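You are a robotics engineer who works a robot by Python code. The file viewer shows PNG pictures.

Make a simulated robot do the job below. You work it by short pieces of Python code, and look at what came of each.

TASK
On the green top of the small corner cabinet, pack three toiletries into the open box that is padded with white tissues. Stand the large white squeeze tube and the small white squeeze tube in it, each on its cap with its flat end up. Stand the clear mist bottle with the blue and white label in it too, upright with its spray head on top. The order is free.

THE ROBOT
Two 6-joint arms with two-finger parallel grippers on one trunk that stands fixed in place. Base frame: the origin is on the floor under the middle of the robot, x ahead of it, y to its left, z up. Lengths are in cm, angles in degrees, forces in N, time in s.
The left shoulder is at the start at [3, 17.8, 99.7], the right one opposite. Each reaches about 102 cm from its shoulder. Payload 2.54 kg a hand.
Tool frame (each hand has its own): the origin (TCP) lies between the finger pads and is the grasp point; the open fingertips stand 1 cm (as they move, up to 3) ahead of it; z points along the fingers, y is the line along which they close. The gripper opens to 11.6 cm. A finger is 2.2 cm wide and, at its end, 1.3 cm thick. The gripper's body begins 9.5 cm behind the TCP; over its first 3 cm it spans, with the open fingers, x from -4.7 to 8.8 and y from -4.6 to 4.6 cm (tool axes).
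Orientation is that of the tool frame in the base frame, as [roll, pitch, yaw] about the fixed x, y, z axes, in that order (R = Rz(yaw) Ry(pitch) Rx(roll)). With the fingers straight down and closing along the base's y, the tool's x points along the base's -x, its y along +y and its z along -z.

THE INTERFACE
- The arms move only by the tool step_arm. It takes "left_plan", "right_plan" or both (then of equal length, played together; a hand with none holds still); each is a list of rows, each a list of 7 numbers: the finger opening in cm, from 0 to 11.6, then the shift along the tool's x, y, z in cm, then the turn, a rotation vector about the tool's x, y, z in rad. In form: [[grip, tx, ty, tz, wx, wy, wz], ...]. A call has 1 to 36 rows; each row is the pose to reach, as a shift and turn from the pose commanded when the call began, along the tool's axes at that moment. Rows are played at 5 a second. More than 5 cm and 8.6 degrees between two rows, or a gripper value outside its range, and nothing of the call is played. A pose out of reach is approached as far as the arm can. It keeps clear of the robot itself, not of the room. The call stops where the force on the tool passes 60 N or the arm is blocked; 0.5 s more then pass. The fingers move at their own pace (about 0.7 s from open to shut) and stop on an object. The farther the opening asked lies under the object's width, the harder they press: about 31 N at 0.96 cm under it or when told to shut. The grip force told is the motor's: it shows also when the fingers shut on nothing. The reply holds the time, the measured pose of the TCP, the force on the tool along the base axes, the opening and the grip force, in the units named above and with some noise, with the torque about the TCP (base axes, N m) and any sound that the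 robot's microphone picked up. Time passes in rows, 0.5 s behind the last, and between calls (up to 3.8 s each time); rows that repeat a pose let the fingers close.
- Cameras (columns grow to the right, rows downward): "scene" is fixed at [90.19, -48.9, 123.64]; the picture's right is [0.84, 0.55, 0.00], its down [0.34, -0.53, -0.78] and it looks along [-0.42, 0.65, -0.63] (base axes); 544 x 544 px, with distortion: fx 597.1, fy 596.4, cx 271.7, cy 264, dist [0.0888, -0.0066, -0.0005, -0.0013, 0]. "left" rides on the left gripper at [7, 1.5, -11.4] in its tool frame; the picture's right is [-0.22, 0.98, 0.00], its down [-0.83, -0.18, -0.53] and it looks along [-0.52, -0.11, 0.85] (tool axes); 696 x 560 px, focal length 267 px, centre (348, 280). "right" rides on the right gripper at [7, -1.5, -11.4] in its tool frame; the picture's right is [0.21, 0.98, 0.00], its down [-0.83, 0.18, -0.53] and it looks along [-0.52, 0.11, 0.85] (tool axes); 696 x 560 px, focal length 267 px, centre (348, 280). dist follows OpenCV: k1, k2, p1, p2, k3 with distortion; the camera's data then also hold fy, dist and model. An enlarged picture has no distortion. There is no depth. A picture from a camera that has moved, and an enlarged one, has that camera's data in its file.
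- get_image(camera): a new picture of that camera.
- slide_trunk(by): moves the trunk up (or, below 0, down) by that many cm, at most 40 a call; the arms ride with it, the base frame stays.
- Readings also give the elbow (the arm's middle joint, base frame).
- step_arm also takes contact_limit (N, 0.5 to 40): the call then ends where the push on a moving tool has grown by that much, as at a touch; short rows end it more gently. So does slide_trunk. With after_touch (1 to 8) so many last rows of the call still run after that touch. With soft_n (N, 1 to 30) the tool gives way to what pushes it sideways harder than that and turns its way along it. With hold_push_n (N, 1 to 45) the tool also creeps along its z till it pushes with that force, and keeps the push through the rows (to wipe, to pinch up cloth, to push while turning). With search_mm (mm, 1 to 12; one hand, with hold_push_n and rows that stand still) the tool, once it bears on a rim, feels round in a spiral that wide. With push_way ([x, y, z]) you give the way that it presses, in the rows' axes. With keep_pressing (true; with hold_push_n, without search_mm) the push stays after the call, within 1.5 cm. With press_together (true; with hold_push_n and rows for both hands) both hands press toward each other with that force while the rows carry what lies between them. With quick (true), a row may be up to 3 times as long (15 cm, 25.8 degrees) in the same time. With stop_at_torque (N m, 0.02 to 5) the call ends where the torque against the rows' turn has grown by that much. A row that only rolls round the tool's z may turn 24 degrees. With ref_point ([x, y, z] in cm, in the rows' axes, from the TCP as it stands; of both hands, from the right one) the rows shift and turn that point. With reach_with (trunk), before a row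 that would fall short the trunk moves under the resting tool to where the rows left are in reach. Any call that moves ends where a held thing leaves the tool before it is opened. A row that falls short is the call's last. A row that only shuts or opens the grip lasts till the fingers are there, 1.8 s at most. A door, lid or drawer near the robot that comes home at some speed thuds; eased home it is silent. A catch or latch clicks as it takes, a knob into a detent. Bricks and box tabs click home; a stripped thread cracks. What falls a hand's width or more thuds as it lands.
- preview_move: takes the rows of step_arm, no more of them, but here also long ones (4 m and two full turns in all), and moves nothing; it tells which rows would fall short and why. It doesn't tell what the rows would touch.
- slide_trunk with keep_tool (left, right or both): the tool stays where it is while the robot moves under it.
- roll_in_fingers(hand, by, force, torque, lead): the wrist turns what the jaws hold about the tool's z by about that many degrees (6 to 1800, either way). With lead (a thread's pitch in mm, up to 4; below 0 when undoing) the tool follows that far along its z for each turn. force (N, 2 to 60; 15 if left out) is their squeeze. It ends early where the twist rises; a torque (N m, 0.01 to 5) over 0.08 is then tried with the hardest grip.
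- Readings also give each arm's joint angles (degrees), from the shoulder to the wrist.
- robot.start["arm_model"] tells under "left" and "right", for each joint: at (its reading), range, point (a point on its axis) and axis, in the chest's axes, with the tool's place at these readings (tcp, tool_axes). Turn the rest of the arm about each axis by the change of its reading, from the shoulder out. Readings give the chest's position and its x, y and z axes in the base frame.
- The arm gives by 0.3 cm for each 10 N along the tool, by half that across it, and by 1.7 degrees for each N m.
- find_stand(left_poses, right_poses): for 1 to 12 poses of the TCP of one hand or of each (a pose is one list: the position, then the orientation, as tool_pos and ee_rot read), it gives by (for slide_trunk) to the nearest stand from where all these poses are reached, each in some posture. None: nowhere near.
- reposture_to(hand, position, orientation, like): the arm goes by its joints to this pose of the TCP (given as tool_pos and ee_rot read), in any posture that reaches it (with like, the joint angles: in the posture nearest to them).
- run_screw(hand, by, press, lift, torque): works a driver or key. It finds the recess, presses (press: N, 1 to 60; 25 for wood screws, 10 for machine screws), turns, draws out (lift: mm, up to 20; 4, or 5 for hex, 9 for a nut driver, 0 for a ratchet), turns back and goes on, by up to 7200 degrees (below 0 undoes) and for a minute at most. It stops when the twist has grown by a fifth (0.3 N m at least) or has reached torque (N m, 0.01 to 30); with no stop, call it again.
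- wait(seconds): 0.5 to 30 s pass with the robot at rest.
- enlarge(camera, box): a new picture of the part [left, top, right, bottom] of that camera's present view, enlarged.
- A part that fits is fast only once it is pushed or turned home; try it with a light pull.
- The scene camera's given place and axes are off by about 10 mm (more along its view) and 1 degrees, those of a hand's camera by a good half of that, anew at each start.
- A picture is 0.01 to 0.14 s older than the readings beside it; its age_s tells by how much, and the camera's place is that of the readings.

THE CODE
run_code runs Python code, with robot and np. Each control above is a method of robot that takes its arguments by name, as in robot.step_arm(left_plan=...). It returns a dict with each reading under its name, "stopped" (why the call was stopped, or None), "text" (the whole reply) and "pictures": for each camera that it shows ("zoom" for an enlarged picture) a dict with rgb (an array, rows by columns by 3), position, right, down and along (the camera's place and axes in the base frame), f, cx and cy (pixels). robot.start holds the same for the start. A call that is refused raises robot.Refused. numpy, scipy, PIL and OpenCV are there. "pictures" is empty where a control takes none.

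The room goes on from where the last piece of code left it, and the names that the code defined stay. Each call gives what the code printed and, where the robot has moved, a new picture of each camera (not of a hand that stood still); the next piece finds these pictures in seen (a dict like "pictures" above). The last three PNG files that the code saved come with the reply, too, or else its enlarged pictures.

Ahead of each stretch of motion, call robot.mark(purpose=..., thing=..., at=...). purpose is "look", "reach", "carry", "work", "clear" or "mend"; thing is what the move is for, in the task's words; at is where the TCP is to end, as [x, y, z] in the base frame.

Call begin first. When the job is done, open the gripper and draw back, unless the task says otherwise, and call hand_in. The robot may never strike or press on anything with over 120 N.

Request:
begin()

```text
The code runs in /workdir/runs/start0.
time_s: 0.0
left_tool_pos: [30.88, 19.26, 90.46]
left_ee_rot: [-179.9, -0.2, 180.0]
left_wrist_force: [0.3, 0.3, 0.5]
left_wrist_torque: [0.01, 0.0, 0.02]
left_width: 11.56
left_grasp_force: 0.2
left_joint angles: [3.0, -14.6, 0.0, 125.2, 0.0, 90.0, -3.0]
left_elbow: [-5.98, 17.49, 133.91]
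right_tool_pos: [45.07, -18.75, 89.01]
right_ee_rot: [-180.0, -0.2, -179.9]
right_wrist_force: [-0.3, 0.1, 0.5]
right_wrist_torque: [-0.01, 0.02, -0.02]
right_width: 11.59
right_grasp_force: 0.0
right_joint angles: [1.3, 10.9, 0.0, 129.4, 0.0, 90.0, -1.3]
right_elbow: [9.54, -17.94, 134.5]
trunk travel left (down, up): [-4.5, 49.5]
chest position: [0.26, 0.07, 99.5]
chest axes: [[1.0, -0.0002, -0.0017], [0.0002, 1.0, 0.0], [0.0017, 0.0, 1.0]]
at 0 s; pictures: scene, right, left
```

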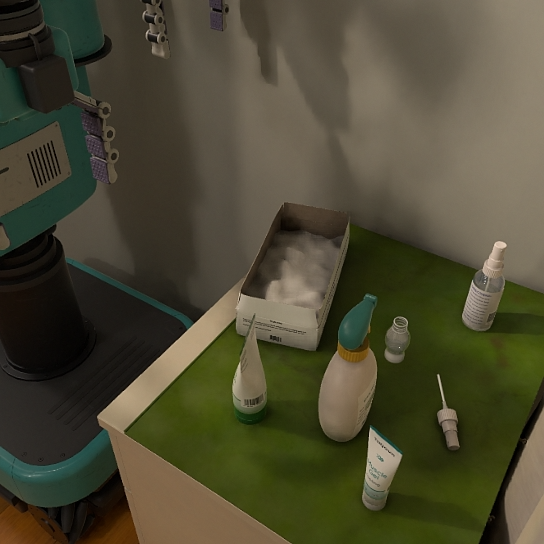

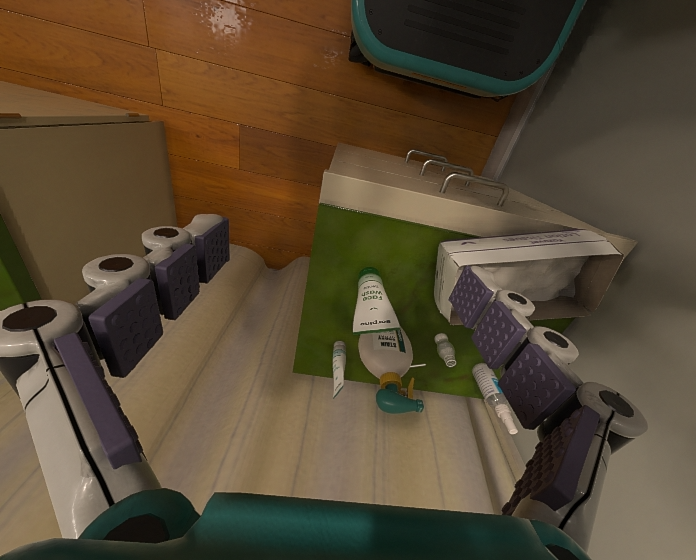

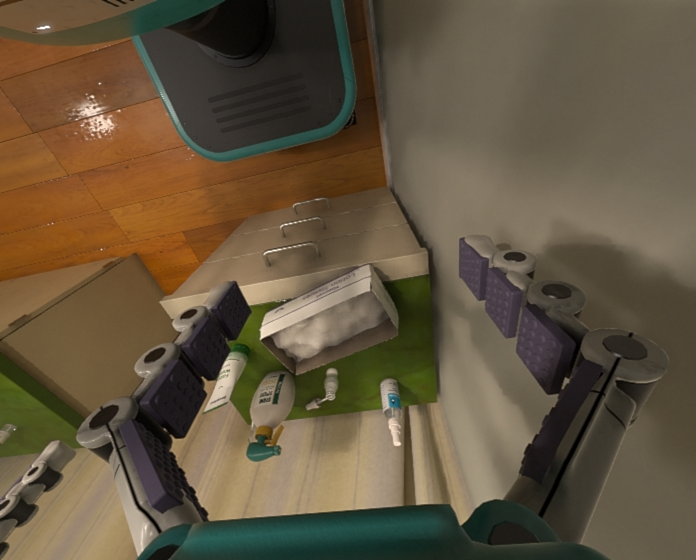

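```python
import numpy as np, cv2, json
from PIL import Image
S=robot.start
print(S.keys())
for k,p in S['pictures'].items():
    print(k,{a:(b if a!='rgb' else b.shape) for a,b in p.items()})
print(S['arm_model'])
def save(p,name): Image.fromarray(p['rgb']).save(name)
Z={}
Z['box']=robot.enlarge(camera='scene',box=[210,185,390,365])['pictures']['zoom']
Z['tubes']=robot.enlarge(camera='scene',box=[210,290,440,520])['pictures']['zoom']
Z['mist']=robot.enlarge(camera='scene',box=[420,225,540,345])['pictures']['zoom']
for k,p in Z.items():
    print(k,{a:(b if a!='rgb' else b.shape) for a,b in p.items()})
```

```text
dict_keys(['stopped', 'text', 'time_s', 'left_tool_pos', 'left_ee_rot', 'left_wrist_force', 'left_wrist_torque', 'left_width', 'left_grasp_force', 'left_joint angles', 'left_elbow', 'right_tool_pos', 'right_ee_rot', 'right_wrist_force', 'right_wrist_torque', 'right_width', 'right_grasp_force', 'right_joint angles', 'right_elbow', 'trunk travel left (down, up)', 'chest position', 'chest axes', 'pictures', 'arm_model'])
scene {'position': array([ 90.19, -48.9 , 123.64]), 'right': array([0.8382, 0.5454, 0.    ]), 'down': array([ 0.343 , -0.5272, -0.7774]), 'along': array([-0.424 ,  0.6516, -0.629 ]), 'f': 597.1, 'cx': 271.7, 'cy': 264.0, 'fy': 596.4, 'dist': array([ 0.0888, -0.0066, -0.0005, -0.0013,  0.    ]), 'model': 'radial', 'age_s': 0.101, 'rgb': (544, 544, 3)}
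right {'position': array([ 38.02, -20.35, 100.37]), 'right': array([-0.213 ,  0.977 ,  0.0019]), 'down': array([0.8267, 0.1792, 0.5333]), 'along': array([ 0.5208,  0.1152, -0.8459]), 'f': 267.3, 'cx': 348.0, 'cy': 280.0, 'age_s': 0.084, 'rgb': (560, 696, 3)}
left {'position': array([ 23.88,  20.79, 101.83]), 'right': array([0.2157, 0.9764, 0.    ]), 'down': array([ 0.8261, -0.1825,  0.5332]), 'along': array([ 0.5206, -0.115 , -0.8459]), 'f': 267.3, 'cx': 348.0, 'cy': 280.0, 'age_s': 0.109, 'rgb': (560, 696, 3)}
{'left': {'at': [2.96, -14.58, 0.0, 125.17, 0.0, 89.95, -2.97], 'range': [[-129.0, 129.0], [-52.0, 84.0], [0.0, 0.0], [28.0, 167.0], [-164.0, 164.0], [-115.0, 115.0], [-172.0, 172.0]], 'point': [[2.86, 17.81, -16.24], [2.83, 17.81, 0.14], [0.14, 17.67, 10.4], [-6.12, 17.35, 34.34], [20.56, 18.73, 15.59], [30.54, 19.24, 15.6], [30.56, 19.25, 9.1]], 'axis': [[-0.0017, 0.0, 1.0], [0.0, 0.0, 0.0], [0.0, 0.0, 0.0], [0.0, 0.0, 0.0], [-0.9987, -0.0516, -0.0017], [-0.0516, 0.9987, -0.0001], [-0.0025, -0.0001, 1.0]], 'slides': [False, False, False, False, False, False, False], 'tcp': [30.61, 19.25, -8.89], 'tool_axes': [[-1.0, 0.0002, -0.0025], [0.0002, 1.0, 0.0001], [0.0025, 0.0001, -1.0]]}, 'right': {'at': [1.29, 10.94, 0.0, 129.39, -0.04, 89.95, -1.27], 'range': [[-129.0, 129.0], [-52.0, 84.0], [0.0, 0.0], [28.0, 167.0], [-164.0, 164.0], [-115.0, 115.0], [-172.0, 172.0]], 'point': [[2.86, -17.81, -16.24], [2.83, -17.81, 0.14], [4.82, -17.86, 10.55], [9.48, -17.97, 34.87], [34.73, -18.53, 14.2], [44.73, -18.76, 14.21], [44.74, -18.76, 7.71]], 'axis': [[0.0017, 0.0, -1.0], [0.0, 0.0, 0.0], [0.0, 0.0, 0.0], [0.0, 0.0, 0.0], [0.9998, -0.0225, 0.0017], [0.0225, 0.9997, -0.0006], [0.0025, -0.0006, -1.0]], 'slides': [False, False, False, False, False, False, False], 'tcp': [44.79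, -18.78, -10.29], 'tool_axes': [[-1.0, 0.0003, -0.0025], [0.0003, 1.0, -0.0006], [0.0025, -0.0006, -1.0]]}}
box {'position': array([ 90.19, -48.9 , 123.64]), 'right': array([0.8382, 0.5454, 0.    ]), 'down': array([ 0.343 , -0.5272, -0.7774]), 'along': array([-0.424 ,  0.6516, -0.629 ]), 'f': 1806.2, 'cx': 186.7, 'cy': 238.8, 'age_s': 0.101, 'rgb': (544, 544, 3)}
tubes {'position': array([ 90.19, -48.9 , 123.64]), 'right': array([0.8382, 0.5454, 0.    ]), 'down': array([ 0.343 , -0.5272, -0.7774]), 'along': array([-0.424 ,  0.6516, -0.629 ]), 'f': 1418.7, 'cx': 146.3, 'cy': -58.7, 'age_s': 0.101, 'rgb': (544, 544, 3)}
mist {'position': array([ 90.19, -48.9 , 123.64]), 'right': array([0.8382, 0.5454, 0.    ]), 'down': array([ 0.343 , -0.5272, -0.7774]), 'along': array([-0.424 ,  0.6516, -0.629 ]), 'f': 2719.9, 'cx': -665.7, 'cy': 176.8, 'age_s': 0.101, 'rgb': (544, 544, 3)}
at 0 s; pictures: 002_zoom.png, 003_zoom.png, 004_zoom.png
```

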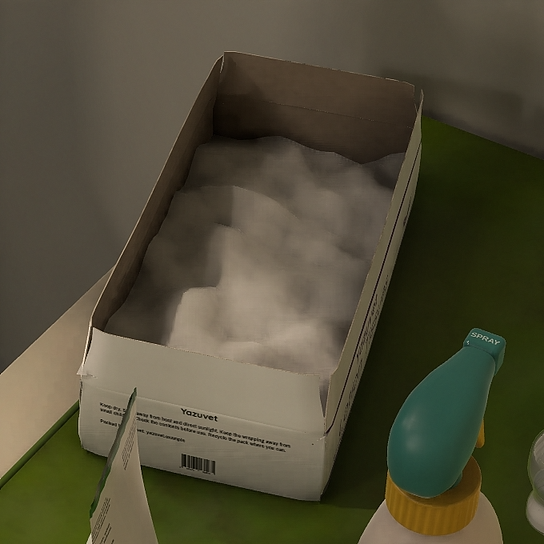

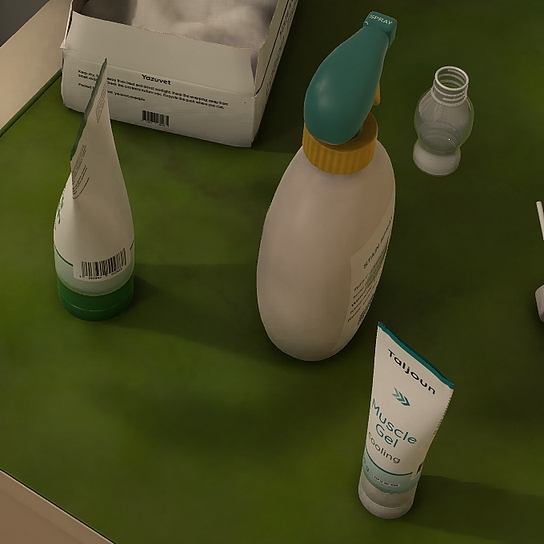

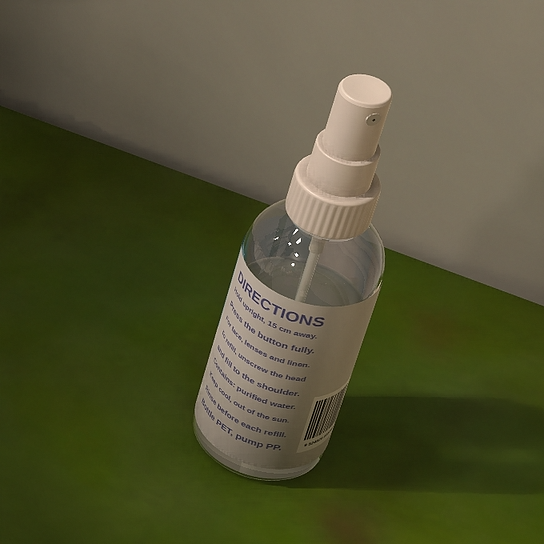

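```python
Z['Rt']=robot.enlarge(camera='right',box=[300,250,470,420])['pictures']['zoom']
Z['Rb']=robot.enlarge(camera='right',box=[420,210,650,440])['pictures']['zoom']
Z['Lb']=robot.enlarge(camera='left',box=[245,245,415,390])['pictures']['zoom']
for k in ['Rt','Rb','Lb']:
    p=Z[k]
    print(k,{a:(b if a!='rgb' else b.shape) for a,b in p.items()})
```

```text
Rt {'position': array([ 38.02, -20.35, 100.37]), 'right': array([-0.213 ,  0.977 ,  0.0019]), 'down': array([0.8267, 0.1792, 0.5333]), 'along': array([ 0.5208,  0.1152, -0.8459]), 'f': 880.5, 'cx': 226.1, 'cy': 98.8, 'age_s': 0.084, 'rgb': (560, 696, 3)}
Rb {'position': array([ 38.02, -20.35, 100.37]), 'right': array([-0.213 ,  0.977 ,  0.0019]), 'down': array([0.8267, 0.1792, 0.5333]), 'along': array([ 0.5208,  0.1152, -0.8459]), 'f': 650.8, 'cx': -107.3, 'cy': 170.4, 'age_s': 0.084, 'rgb': (560, 696, 3)}
Lb {'position': array([ 23.88,  20.79, 101.83]), 'right': array([0.2157, 0.9764, 0.    ]), 'down': array([ 0.8261, -0.1825,  0.5332]), 'along': array([ 0.5206, -0.115 , -0.8459]), 'f': 1032.3, 'cx': 417.5, 'cy': 135.2, 'age_s': 0.109, 'rgb': (560, 696, 3)}
at 0 s; pictures: 005_zoom.png, 006_zoom.png, 007_zoom.png
```

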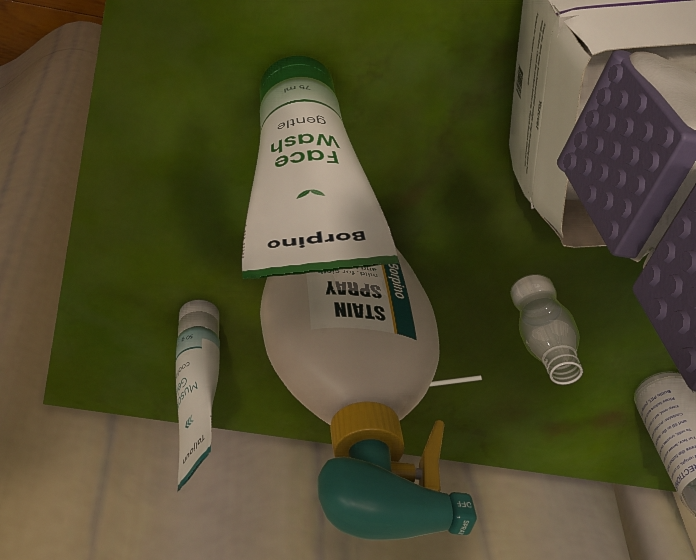

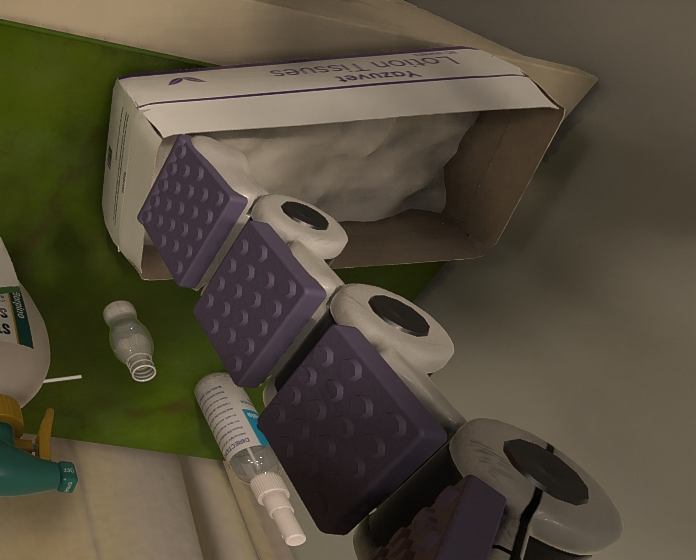

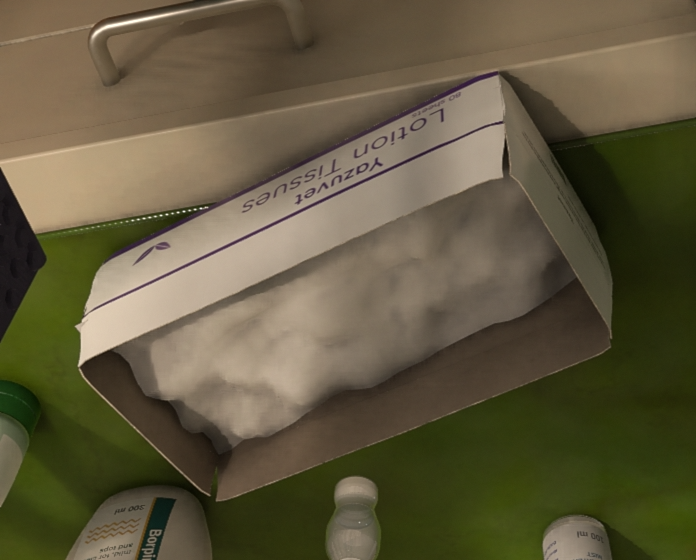

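```python
Z['Lm']=robot.enlarge(camera='left',box=[300,345,450,465])['pictures']['zoom']
Z['Lt']=robot.enlarge(camera='left',box=[170,320,320,470])['pictures']['zoom']
Z['Sall']=robot.enlarge(camera='scene',box=[80,80,544,544])['pictures']['zoom']
for k in ['Lm','Lt','Sall']:
    p=Z[k]
    print(k,{a:(b if a!='rgb' else b.shape) for a,b in p.items()})
```

```text
Lm {'position': array([ 23.88,  20.79, 101.83]), 'right': array([0.2157, 0.9764, 0.    ]), 'down': array([ 0.8261, -0.1825,  0.5332]), 'along': array([ 0.5206, -0.115 , -0.8459]), 'f': 1240.2, 'cx': 222.7, 'cy': -300.0, 'age_s': 0.109, 'rgb': (560, 696, 3)}
Lt {'position': array([ 23.88,  20.79, 101.83]), 'right': array([0.2157, 0.9764, 0.    ]), 'down': array([ 0.8261, -0.1825,  0.5332]), 'along': array([ 0.5206, -0.115 , -0.8459]), 'f': 997.9, 'cx': 732.5, 'cy': -149.3, 'age_s': 0.109, 'rgb': (560, 696, 3)}
Sall {'position': array([ 90.19, -48.9 , 123.64]), 'right': array([0.8382, 0.5454, 0.    ]), 'down': array([ 0.343 , -0.5272, -0.7774]), 'along': array([-0.424 ,  0.6516, -0.629 ]), 'f': 709.2, 'cx': 225.4, 'cy': 216.8, 'age_s': 0.101, 'rgb': (544, 544, 3)}
at 0 s; pictures: 008_zoom.png, 009_zoom.png, 010_zoom.png
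```

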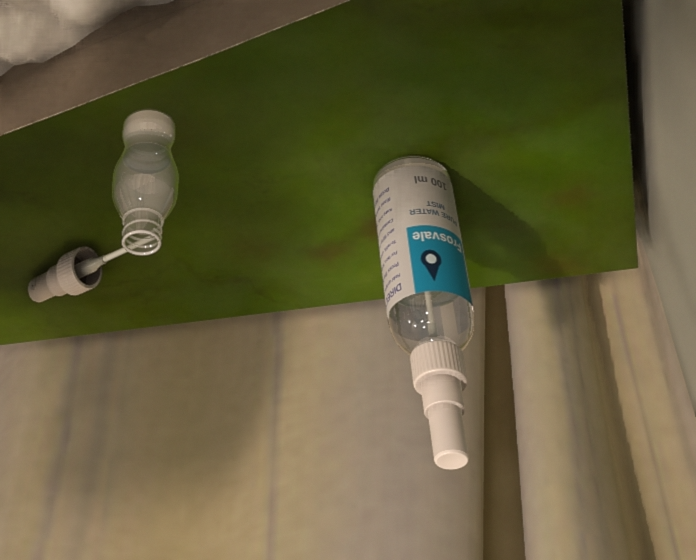

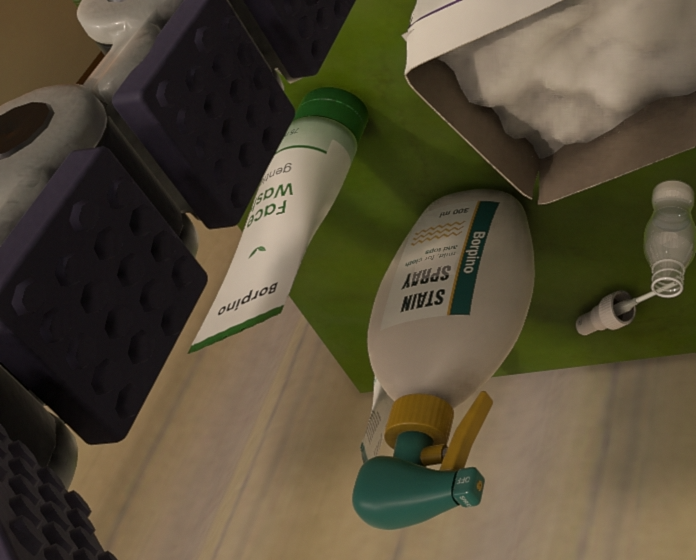

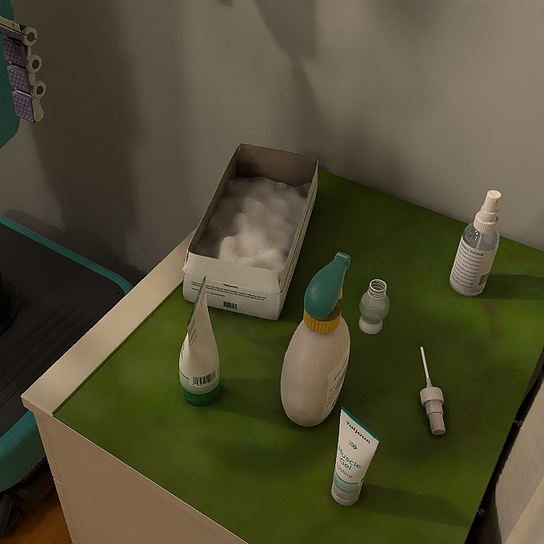

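```python
from scipy.spatial.transform import Rotation as Rot
from scipy.optimize import least_squares
def camR(p): 
    M=np.stack([p['right'],p['down'],p['along']],1); U,_,V=np.linalg.svd(M); return U@V
def ray(p,uv,c=None):
    d=np.array([(uv[0]-p['cx'])/p['f'],(uv[1]-p['cy'])/p.get('fy',p['f']),1.])
    if 'dist' in p:
        K=np.array([[p['f'],0,p['cx']],[0,p['fy'],p['cy']],[0,0,1]])
        d[:2]=cv2.undistortPoints(np.array([[uv]],float),K,np.array(p['dist']))[0,0]
    R=camR(p); o=np.array(p['position'],float)
    if c is not None:
        o=o+R@c[:3]; R=R@Rot.from_rotvec(c[3:]).as_matrix()
    d=R@d
    return o,d/np.linalg.norm(d)
def proj(p,X,c=None):
    R=camR(p); o=np.array(p['position'],float)
    if c is not None:
        o=o+R@c[:3]; R=R@Rot.from_rotvec(c[3:]).as_matrix()
    q=(np.asarray(X,float)-o)@R
    x=q[...,0]/q[...,2]; y=q[...,1]/q[...,2]
    if 'dist' in p:
        k1,k2,p1,p2,k3=p['dist']; r2=x*x+y*y
        x,y=x*(1+k1*r2+k2*r2*r2)+2*p1*x*y+p2*(r2+2*x*x), y*(1+k1*r2+k2*r2*r2)+p1*(r2+2*y*y)+2*p2*x*y
    return np.stack([p['f']*x+p['cx'],p.get('fy',p['f'])*y+p['cy']],-1)
def tri(rays):
    A=np.zeros((3,3));b=np.zeros(3)
    for o,d in rays:
        M=np.eye(3)-np.outer(d,d);A+=M;b+=M@o
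    X=np.linalg.solve(A,b)
    return X,[round(float(np.linalg.norm(np.cross(X-o,d))),2) for o,d in rays]
camof={'box':'S','tubes':'S','mist':'S','Sall':'S','Rt':'R','Rb':'R','Lb':'L','Lm':'L','Lt':'L'}
obs={
'LT_A':{'Rt':(243,277),'Lt':(190,352),'tubes':(71,163)},
'LT_B':{'Rt':(398,263),'Lt':(282,313),'tubes':(106,58)},
'ST_A':{'Rt':(211,447),'tubes':(379,321)},
'ST_B':{'Rt':(178,491),'tubes':(455,385),'Lt':(364,463)},
'mist_top':{'mist':(365,90),'Lm':(451,460),'Rb':(295,539)},
'b_nn':{'box':(91,327),'Lb':(80,366),'Rb':(163,137),'Lt':(406,72)},
'b_np':{'box':(223,52),'Lb':(507,177),'Rb':(562,108)},
'b_pp':{'box':(422,92),'Lb':(610,348),'Rb':(483,257)},
'b_pn':{'box':(330,376),'Lb':(216,501),'Lt':(538,204)},
'b_pn2':{'box':(319,374),'Lb':(210,496),'Lt':(532,199),'Rb':(142,278),'Rt':(562,245)},
'sb_mouth':{'tubes':(451,77),'Rt':(566,372),'Lm':(141,242),'Rb':(143,373)},
'straw':{'Rt':(481,378),'Sall':(421.5,347)},
}
for k,v in obs.items():
    print(k,*[np.round(x,2) for x in tri([ray(Z[n],uv) for n,uv in v.items()])])
def BA(obs):
    names=list(obs)
    X0=np.array([tri([ray(Z[n],uv) for n,uv in obs[k].items()])[0] for k in names])
    def res(x):
        C={'S':x[:6],'R':x[6:12],'L':x[12:18]}; X=x[18:].reshape(-1,3); r=[]
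        for i,k in enumerate(names):
            for n,uv in obs[k].items():
                r+=list((proj(Z[n],X[i],C[camof[n]])-uv)/Z[n]['f']/0.0012)
        r+=list(x[:3]/np.array([.6,.6,1.0]))+list(x[3:6]/np.radians(.6))
        for j in (6,12): r+=list(x[j:j+3]/np.array([.35,.35,.55]))+list(x[j+3:j+6]/np.radians(.35))
        return np.array(r)
    s=least_squares(res,np.r_[np.zeros(18),X0.ravel()],loss='soft_l1')
    x=s.x
    return {'S':x[:6],'R':x[6:12],'L':x[12:18]},dict(zip(names,x[18:].reshape(-1,3))),s
C,P,s=BA(obs)
for k,c in C.items(): print(k,c[:3].round(2),np.degrees(c[3:]).round(2))
for k in P: print(k,P[k].round(2),{n:(proj(Z[n],P[k],C[camof[n]])-uv).round(1).tolist() for n,uv in obs[k].items()})
```

```text
LT_A [ 62.7  -13.97  74.31] [0.49 0.23 0.58]
LT_B [60.43 -7.99 74.68] [0.68 0.21 0.83]
ST_A [ 77.89 -11.95  71.06] [0.61 0.61]
ST_B [ 81.4  -13.57  71.14] [0.07 1.2  1.18]
mist_top [80.14 19.29 74.86] [1.61 1.05 0.98]
b_nn [52.82 -0.8  68.6 ] [0.97 0.11 0.88 0.1 ]
b_np [46.53 19.75 69.31] [1.59 0.45 1.28]
b_pp [56.89 22.81 68.9 ] [1.6  0.72 1.07]
b_pn [63.27  2.37 68.7 ] [0.99 0.49 0.49]
b_pn2 [62.8   2.01 68.38] [1.27 0.25 0.25 0.44 0.44]
sb_mouth [72.75  6.89 67.24] [1.48 0.61 0.69 0.58]
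straw [79.81  6.53 61.83] [0.81 0.81]
S [-0.37  0.45  2.29] [-0.84 -0.16 -0.08]
R [-0.11  0.68  0.09] [ 0.07 -0.21  0.51]
L [ 0.05 -0.19 -0.46] [-0.09  0.22 -0.2 ]
LT_A [ 63.2  -14.45  74.19] {'Rt': [-0.8, 0.3], 'Lt': [0.0, -1.5], 'tubes': [0.7, -4.0]}
LT_B [61.02 -8.55 74.39] {'Rt': [0.2, 0.3], 'Lt': [-0.6, -0.5], 'tubes': [0.5, 0.4]}
ST_A [ 77.73 -12.87  71.49] {'Rt': [0.4, 0.3], 'tubes': [-0.8, 1.0]}
ST_B [ 81.62 -13.96  71.55] {'Rt': [-0.3, -0.7], 'tubes': [-1.3, 0.2], 'Lt': [5.0, 16.9]}
mist_top [80.2  18.74 74.59] {'mist': [0.5, -1.5], 'Lm': [-0.3, -1.3], 'Rb': [-0.1, 0.4]}
b_nn [53.43 -1.21 67.96] {'box': [-0.0, 0.8], 'Lb': [-0.4, -1.7], 'Rb': [0.2, 0.6], 'Lt': [-0.1, 0.2]}
b_np [47.04 19.53 68.34] {'box': [-1.9, 2.2], 'Lb': [-0.0, -0.4], 'Rb': [0.1, 0.5]}
b_pp [57.33 22.51 68.23] {'box': [-0.9, -1.8], 'Lb': [0.7, 0.9], 'Rb': [-0.3, -0.6]}
b_pn [63.77  1.91 67.99] {'box': [0.6, -0.3], 'Lb': [0.0, -0.2], 'Lt': [-0.2, 0.1]}
b_pn2 [63.44  1.72 68.07] {'box': [2.9, -0.0], 'Lb': [0.2, 2.5], 'Lt': [0.1, 2.9], 'Rb': [-0.5, -2.0], 'Rt': [0.7, -3.3]}
sb_mouth [73.15  6.39 67.16] {'tubes': [0.1, 0.8], 'Rt': [-0.3, 0.8], 'Lm': [-0.7, -0.7], 'Rb': [0.7, -0.1]}
straw [79.52  4.99 62.48] {'Rt': [-0.1, -0.0], 'Sall': [0.0, -0.1]}
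at 0 s; pictures: none, as the robot has not moved
```

```python
Z['Rc']=robot.enlarge(camera='right',box=[295,135,415,235])['pictures']['zoom']; camof['Rc']='R'
Z['Sc']=robot.enlarge(camera='scene',box=[85,300,285,500])['pictures']['zoom']; camof['Sc']='S'
Z['Lc']=robot.enlarge(camera='left',box=[140,230,290,350])['pictures']['zoom']; camof['Lc']='L'
```

```text
at 0 s; pictures: 011_zoom.png, 012_zoom.png, 013_zoom.png
```

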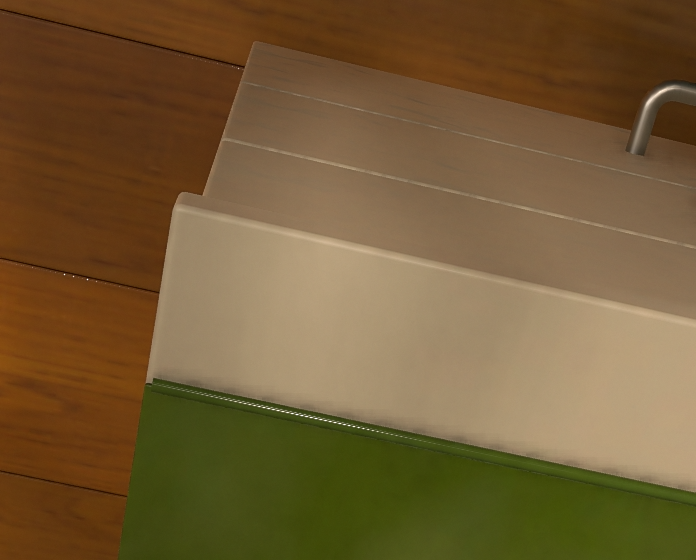

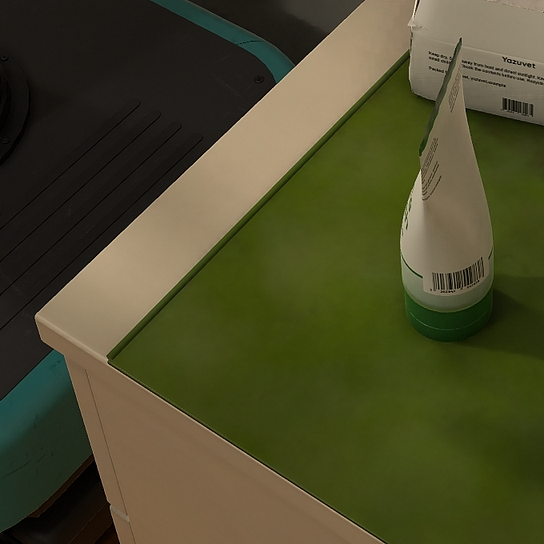

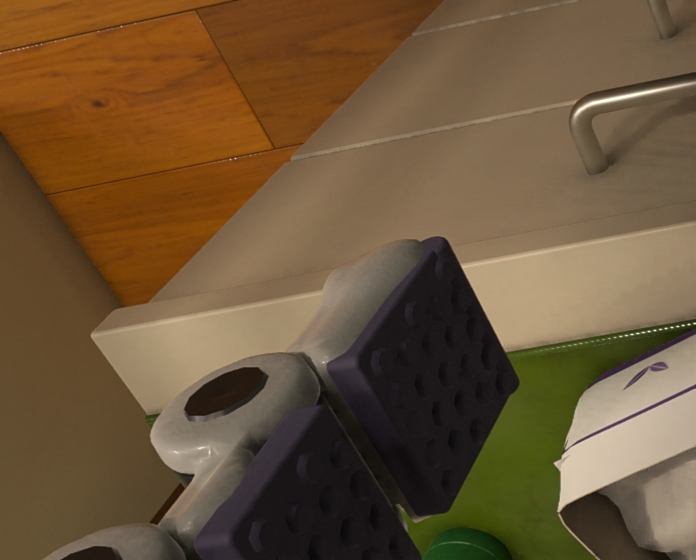

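```python
obs['cab']={'Rc':(174,205),'Sc':(35,316),'Lc':(91,335)}
obs['grn']={'Rc':(146,384),'Sc':(107,362),'Lc':(147,419)}
obs['grn_pn']={'Rt':(44,404),'Lt':(362,393)}
del obs['ST_B']['Lt']; del obs['straw']
obs['LT_A']['tubes']=(71,160)
obs['handle']={'Rc':(636,153),'Lc':(661,36)}
del obs['handle']
C,P,s=BA(obs)
for k,c in C.items(): print(k,c[:3].round(2),np.degrees(c[3:]).round(2))
for k in P: print(k,P[k].round(2),{n:(proj(Z[n],P[k],C[camof[n]])-uv).round(1).tolist() for n,uv in obs[k].items()})
def onz(n,uv,z):
    o,d=ray(Z[n],uv,C.get(camof[n])); return o+d*(z-o[2])/d[2]
zt=P['grn'][2]
print('box bottom',onz('box',(319,501),zt),onz('box',(81,448),zt),onz('Lb',(498,71),zt))
print('green pp',onz('Lm',(637,268),zt))
```

```text
S [-0.54  0.17  2.3 ] [-1.17 -0.12 -0.26]
R [-0.21  0.51  0.32] [-0.07 -0.15  0.35]
L [ 0.1  -0.17 -0.59] [ 0.15  0.08 -0.21]
LT_A [ 63.08 -14.52  74.15] {'Rt': [-0.8, 0.3], 'Lt': [0.5, -0.8], 'tubes': [-0.2, -2.6]}
LT_B [60.94 -8.65 74.29] {'Rt': [0.1, 0.3], 'Lt': [-0.2, -0.4], 'tubes': [0.1, 0.1]}
ST_A [ 77.68 -12.87  71.38] {'Rt': [0.4, 0.3], 'tubes': [-0.7, 0.9]}
ST_B [ 81.62 -13.92  71.44] {'Rt': [-0.0, -0.0], 'tubes': [0.0, -0.1]}
mist_top [80.09 18.71 74.44] {'mist': [-0.7, -0.5], 'Lm': [0.1, -0.8], 'Rb': [-0.2, 0.4]}
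b_nn [53.39 -1.34 67.81] {'box': [-0.3, 0.4], 'Lb': [-0.2, -1.1], 'Rb': [0.1, 0.1], 'Lt': [0.1, 0.8]}
b_np [47.03 19.5  68.05] {'box': [-0.3, 1.9], 'Lb': [-0.4, -0.8], 'Rb': [0.2, 0.7]}
b_pp [57.3  22.48 68.  ] {'box': [0.2, -2.2], 'Lb': [0.2, 0.4], 'Rb': [-0.2, -0.4]}
b_pn [63.7   1.81 67.82] {'box': [-0.0, 0.0], 'Lb': [0.2, -0.2], 'Lt': [-0.1, 0.2]}
b_pn2 [63.37  1.62 67.92] {'box': [2.2, -0.3], 'Lb': [0.3, 2.9], 'Lt': [0.2, 3.3], 'Rb': [-0.5, -2.3], 'Rt': [0.7, -3.8]}
sb_mouth [73.09  6.34 67.01] {'tubes': [-0.4, 0.7], 'Rt': [-0.5, 0.5], 'Lm': [0.0, 0.2], 'Rb': [0.6, -0.3]}
cab [ 46.51 -22.14  59.82] {'Rc': [0.5, 0.5], 'Sc': [-0.3, 0.6], 'Lc': [-0.5, -0.4]}
grn [ 51.1  -22.16  60.04] {'Rc': [-0.1, -0.3], 'Sc': [0.9, -0.0], 'Lc': [-0.2, 0.1]}
grn_pn [ 90.51 -22.22  60.16] {'Rt': [0.0, 0.0], 'Lt': [-0.0, -0.1]}
box bottom [63.71771845  1.61008365 60.04365796] [52.76460351 -1.68157851 60.04365796] [46.63428274 19.74717996 60.04365796]
green pp [91.08020806 30.14562537 60.04365796]
at 0 s; pictures: none, as the robot has not moved
```

```python
def avgzoom(cam,box,n=4):
    ps=[robot.enlarge(camera=cam,box=box)['pictures']['zoom'] for _ in range(n)]
    p=dict(ps[-1]); p['rgbf']=np.mean([q['rgb'].astype(np.float32) for q in ps],0); return p
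Z['St']=avgzoom('scene',[240,212,350,322]); camof['St']='S'
Z['Lt2']=avgzoom('left',[262,275,400,375]); camof['Lt2']='L'
Z['Rt2']=avgzoom('right',[460,235,600,325]); camof['Rt2']='R'
def enh(a,lo=20,hi=180):
    return np.clip((a-lo)/(hi-lo)*255,0,255).astype(np.uint8)
for k in ['St','Lt2','Rt2']:
    a=enh(Z[k]['rgbf']); Image.fromarray(cv2.resize(a,None,fx=1.5,fy=1.5,interpolation=cv2.INTER_CUBIC)).save(k+'.png')
```

```text
at 0 s; pictures: St.png, Lt2.png, Rt2.png
```

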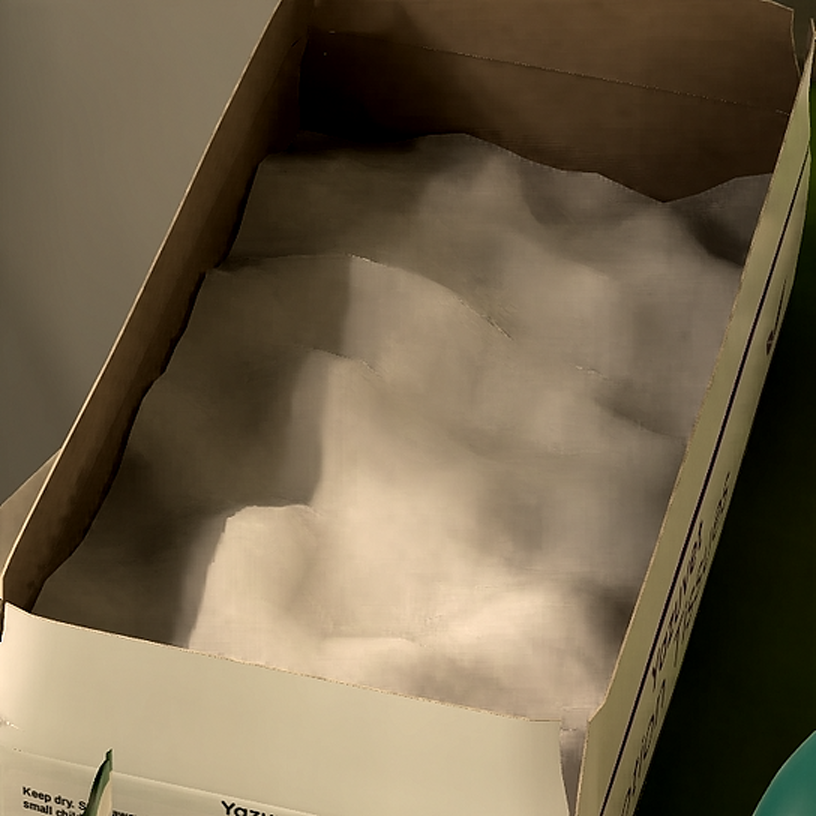

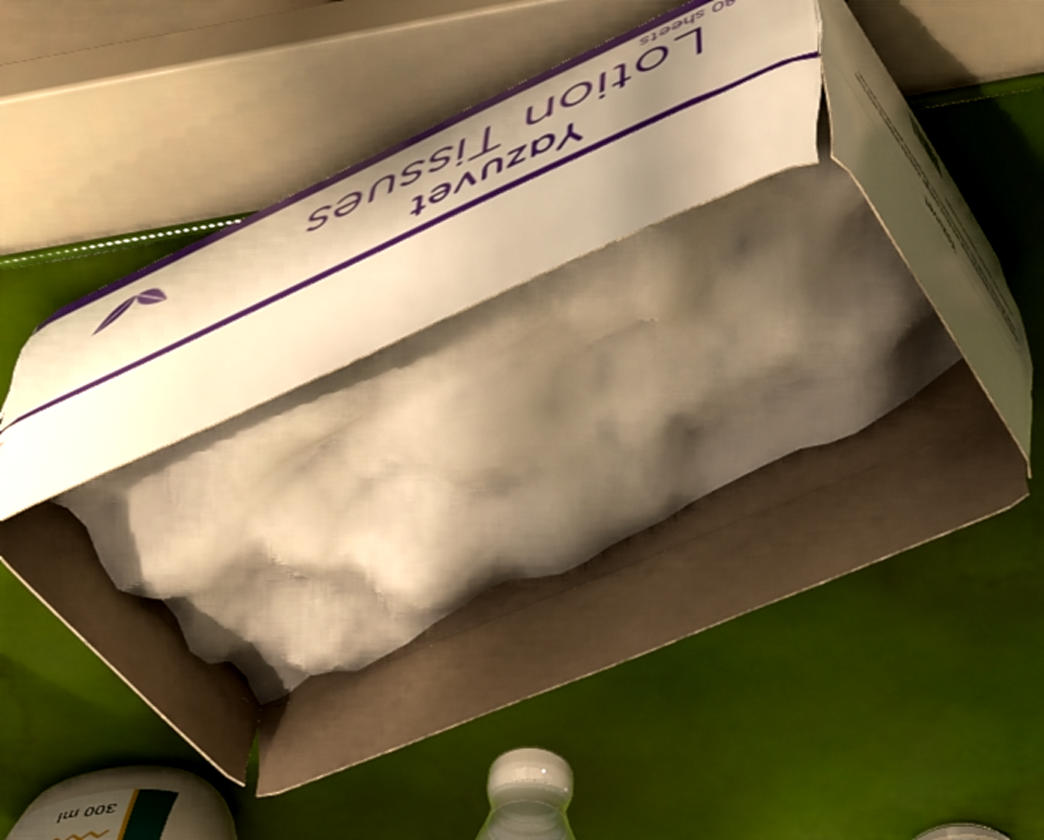

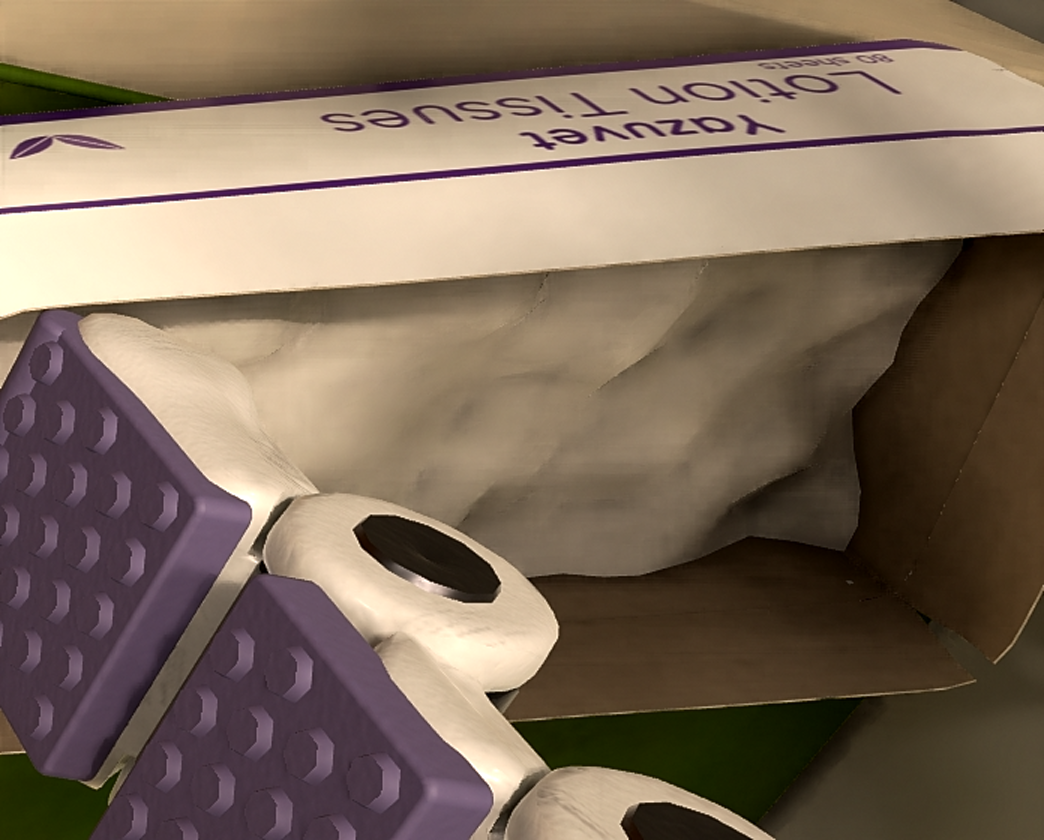

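```python
BC=np.mean([P[k] for k in ['b_nn','b_np','b_pp','b_pn']],0); 
ul=(P['b_np']+P['b_pp']-P['b_nn']-P['b_pn']); ul[2]=0; print(np.linalg.norm(ul)/2); ul/=np.linalg.norm(ul); us=np.array([ul[1],-ul[0],0])
print(BC,ul,np.degrees(np.arctan2(us[1],us[0])))
def boxc(X): return np.array([(X-BC)@us,(X-BC)@ul,X[2]])
def frombox(a,b,z): X=BC+a*us+b*ul; X[2]=z; return X
for k in ['b_nn','b_np','b_pp','b_pn']: print(k,boxc(P[k]).round(2))
def onplane(n,uv,nrm,off):
    o,d=ray(Z[n],uv,C.get(camof[n])); t=(off-(o-BC)@nrm)/(d@nrm); return o+t*d
print('+s wall',[boxc(onplane('Lt2',np.array(uv)/1.5,us,5.2)).round(1).tolist() for uv in [(265,703),(310,675),(360,668),(500,580),(560,574),(680,512),(800,450),(860,432),(960,358)]])
print('-s wall',[boxc(onplane('St',np.array(uv)/1.5,us,-5.2)).round(1).tolist() for uv in [(45,580),(100,510),(140,405),(205,272),(230,252),(262,160)]])
print('+l wall',[boxc(onplane('St',np.array(uv)/1.5,ul,10.7)).round(1).tolist() for uv in [(300,135),(460,133),(550,170),(600,173),(665,203),(740,177)]])
print('-l wall',[boxc(onplane('Lt2',np.array(uv)/1.5,ul,-10.7)).round(1).tolist() for uv in [(55,500),(85,525),(120,588),(165,602),(205,660),(260,702)]])
def T(d): return tri([ray(Z[n],uv,C.get(camof[n])) for n,uv in d.items()])
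print('nozzle',T({'tubes':(380,22),'Rt':(461,518),'Lt':(467,490)}))
print('head back',T({'tubes':(331,115),'Rt':(340,495),'Lt':(375,490)}))
print('collar',T({'tubes':(340,137),'Rt':(367,441),'Lt':(417,431)}))
def circ(c,r,z): 
    a=np.linspace(0,2*np.pi,40); return np.stack([c[0]+r*np.cos(a),c[1]+r*np.sin(a),0*a+z],1)
def overlay(n,curves,name,sc=1.5,p=None,c=None):
    if p is None: p=Z[n]; c=C.get(camof[n])
    im=cv2.resize(np.clip(p['rgb']*1.35,0,255).astype(np.uint8),None,fx=sc,fy=sc,interpolation=cv2.INTER_CUBIC)
    for cu in curves:
        q=proj(p,np.array(cu),c)*sc
        cv2.polylines(im,[np.round(q*8).astype(np.int32)],False,(255,0,0),1,cv2.LINE_AA,3)
    Image.fromarray(im).save(name)
LT=(P['LT_A']+P['LT_B'])/2; ST=(P['ST_A']+P['ST_B'])/2; MB=P['mist_top']; zt=60.05
print(LT,ST,MB)
cur=[circ(LT,2.0,zt),circ(LT,2.0,zt+2),circ(ST,1.3,zt),circ(ST,1.3,zt+1.6),circ(MB,2.1,zt+.2),circ(MB,2.1,zt+7.5),circ(MB,1.25,zt+10),circ(MB,1.25,zt+11.3),circ(MB,.7,MB[2])]
overlay('tubes',cur,'o1.png');overlay('Rt',cur,'o2.png');overlay('mist',cur,'o3.png')
```

```text
21.719013971979663
[55.35435594 10.61070097 67.91779115] [-0.29381086  0.95586358  0.        ] 17.086245258527942
b_nn [ -5.39 -10.85  67.81]
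b_np [-5.35 10.94 68.05]
b_pp [ 5.35 10.78 68.  ]
b_pn [  5.39 -10.87  67.82]
+s wall [[5.2, -11.0, 64.9], [5.2, -9.6, 64.5], [5.2, -7.9, 65.0], [5.2, -3.7, 63.9], [5.2, -1.8, 64.5], [5.2, 1.8, 64.1], [5.2, 5.3, 63.6], [5.2, 7.0, 63.9], [5.2, 9.9, 62.7]]
-s wall [[-5.2, -8.9, 66.7], [-5.2, -5.6, 65.6], [-5.2, -3.0, 66.1], [-5.2, 1.4, 66.0], [-5.2, 3.2, 65.2], [-5.2, 5.6, 65.8]]
+l wall [[-5.7, 10.7, 62.7], [-2.1, 10.7, 63.5], [-0.0, 10.7, 62.9], [1.1, 10.7, 63.1], [2.6, 10.7, 62.6], [4.1, 10.7, 63.6]]
-l wall [[-4.0, -10.7, 65.6], [-2.9, -10.7, 65.5], [-1.2, -10.7, 66.2], [0.4, -10.7, 65.3], [2.3, -10.7, 65.8], [4.6, -10.7, 65.4]]
nozzle (array([71.93401586, -2.74384003, 77.5810397 ]), [0.15, 0.05, 0.11])
head back (array([72.46296393, -8.10122303, 76.74983059]), [0.05, 0.08, 0.03])
collar (array([72.36345023, -6.56084488, 73.93637491]), [0.1, 0.13, 0.09])
[ 62.00815652 -11.58564946  74.21885729] [ 79.65298309 -13.39719125  71.40868858] [80.09354967 18.70527835 74.44475717]
at 0 s; pictures: o1.png, o2.png, o3.png
```

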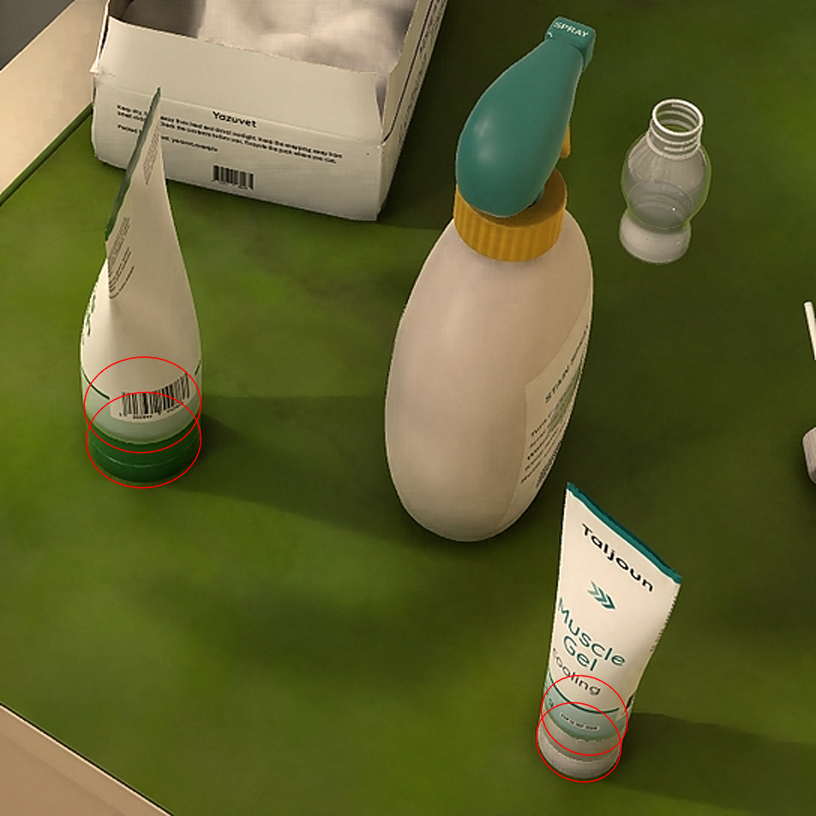

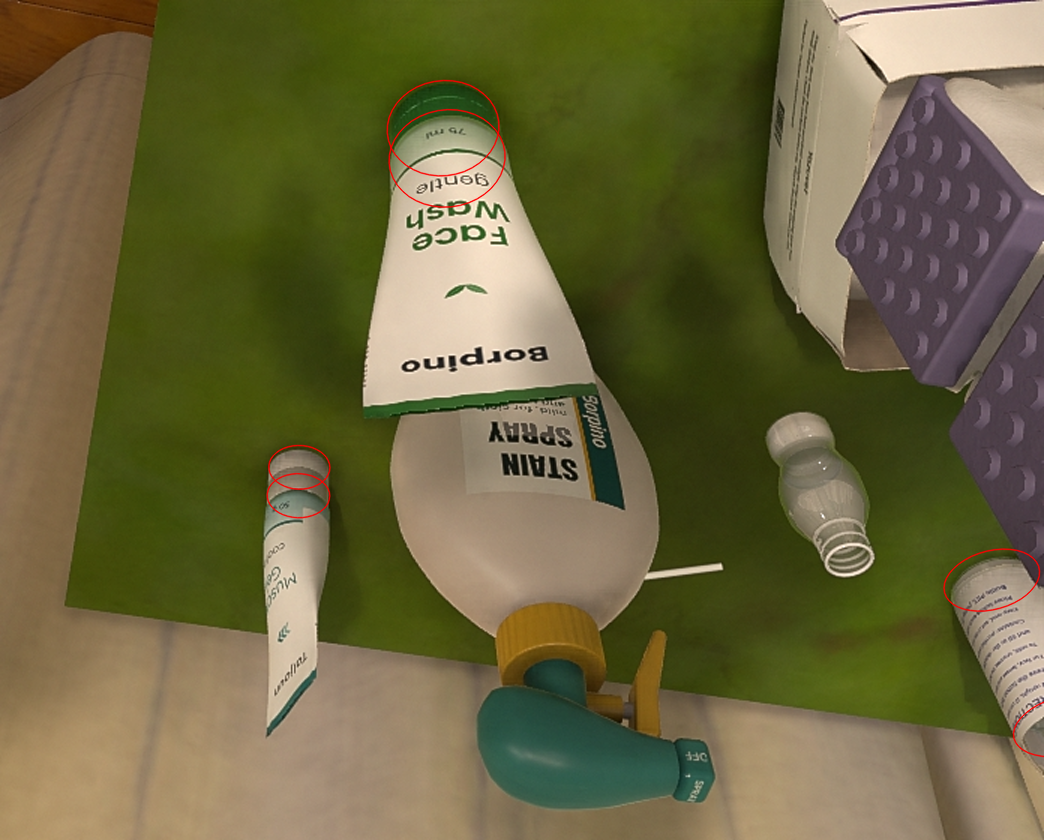

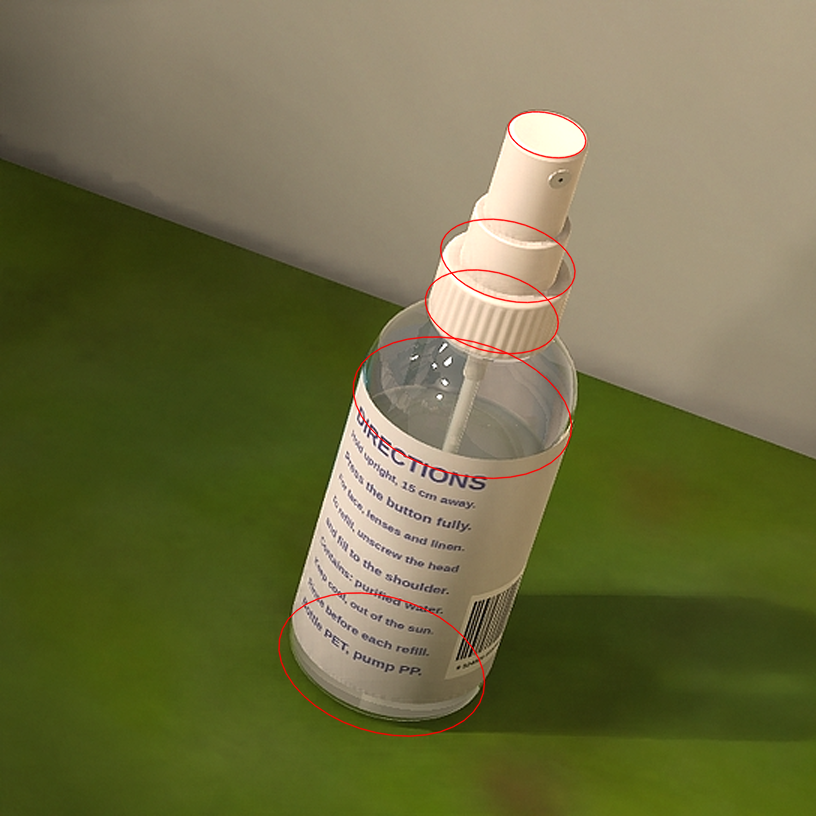

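```python
def ortho(p,c,z,res=0.04,key='rgbf'):
    a=np.arange(-6,6,res); b=np.arange(11.5,-11.5,-res)
    A,B=np.meshgrid(a,b)
    X=BC+A[...,None]*us+B[...,None]*ul; X[...,2]=z
    q=proj(p,X,c).astype(np.float32)
    return cv2.remap(p.get(key,p['rgb']).astype(np.float32),q[...,0],q[...,1],cv2.INTER_LINEAR)
Image.fromarray(enh(np.hstack([ortho(Z[k],C[camof[k]],64.5) for k in ['St','Lt2','Rt2']]))).save('o1.png')
def Rtool(yaw,tilt=0):
    # yaw: turn about base z from the start orientation; tilt: fingers lean toward the tool's -x (about closing axis)
    R0=np.array([[-1,0,0],[0,1,0],[0,0,-1.]])
    return Rot.from_euler('z',yaw,degrees=True).as_matrix()@Rot.from_euler('y',-tilt,degrees=True).as_matrix()@R0
def pose(p,R): return [float(x) for x in p]+[float(x) for x in Rot.from_matrix(R).as_euler('xyz',degrees=True)]
print(Rtool(0,20).round(2))
for t in [0,10,20,30]:
    print(t,'ST',robot.find_stand(right_poses=[pose([79.65,-13.4,69],Rtool(-15,t))])['text'])
    print(t,'MB',robot.find_stand(left_poses=[pose([80.1,18.7,69],Rtool(0,t))])['text'])
print('LT',robot.find_stand(right_poses=[pose([62,-11.6,70],Rtool(-70,0)),pose([55,10,73],Rtool(-70,0))])['text'])
```

```text
[[-0.94  0.    0.34]
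 [ 0.    1.    0.  ]
 [-0.34  0.   -0.94]]
0 ST by: None
0 MB by: None
10 ST by: 0.0
10 MB by: 0.0
20 ST by: 0.0
20 MB by: 0.0
30 ST by: 0.0
30 MB by: 0.0
LT by: 0.0
at 0 s; pictures: scene, o1.png
```

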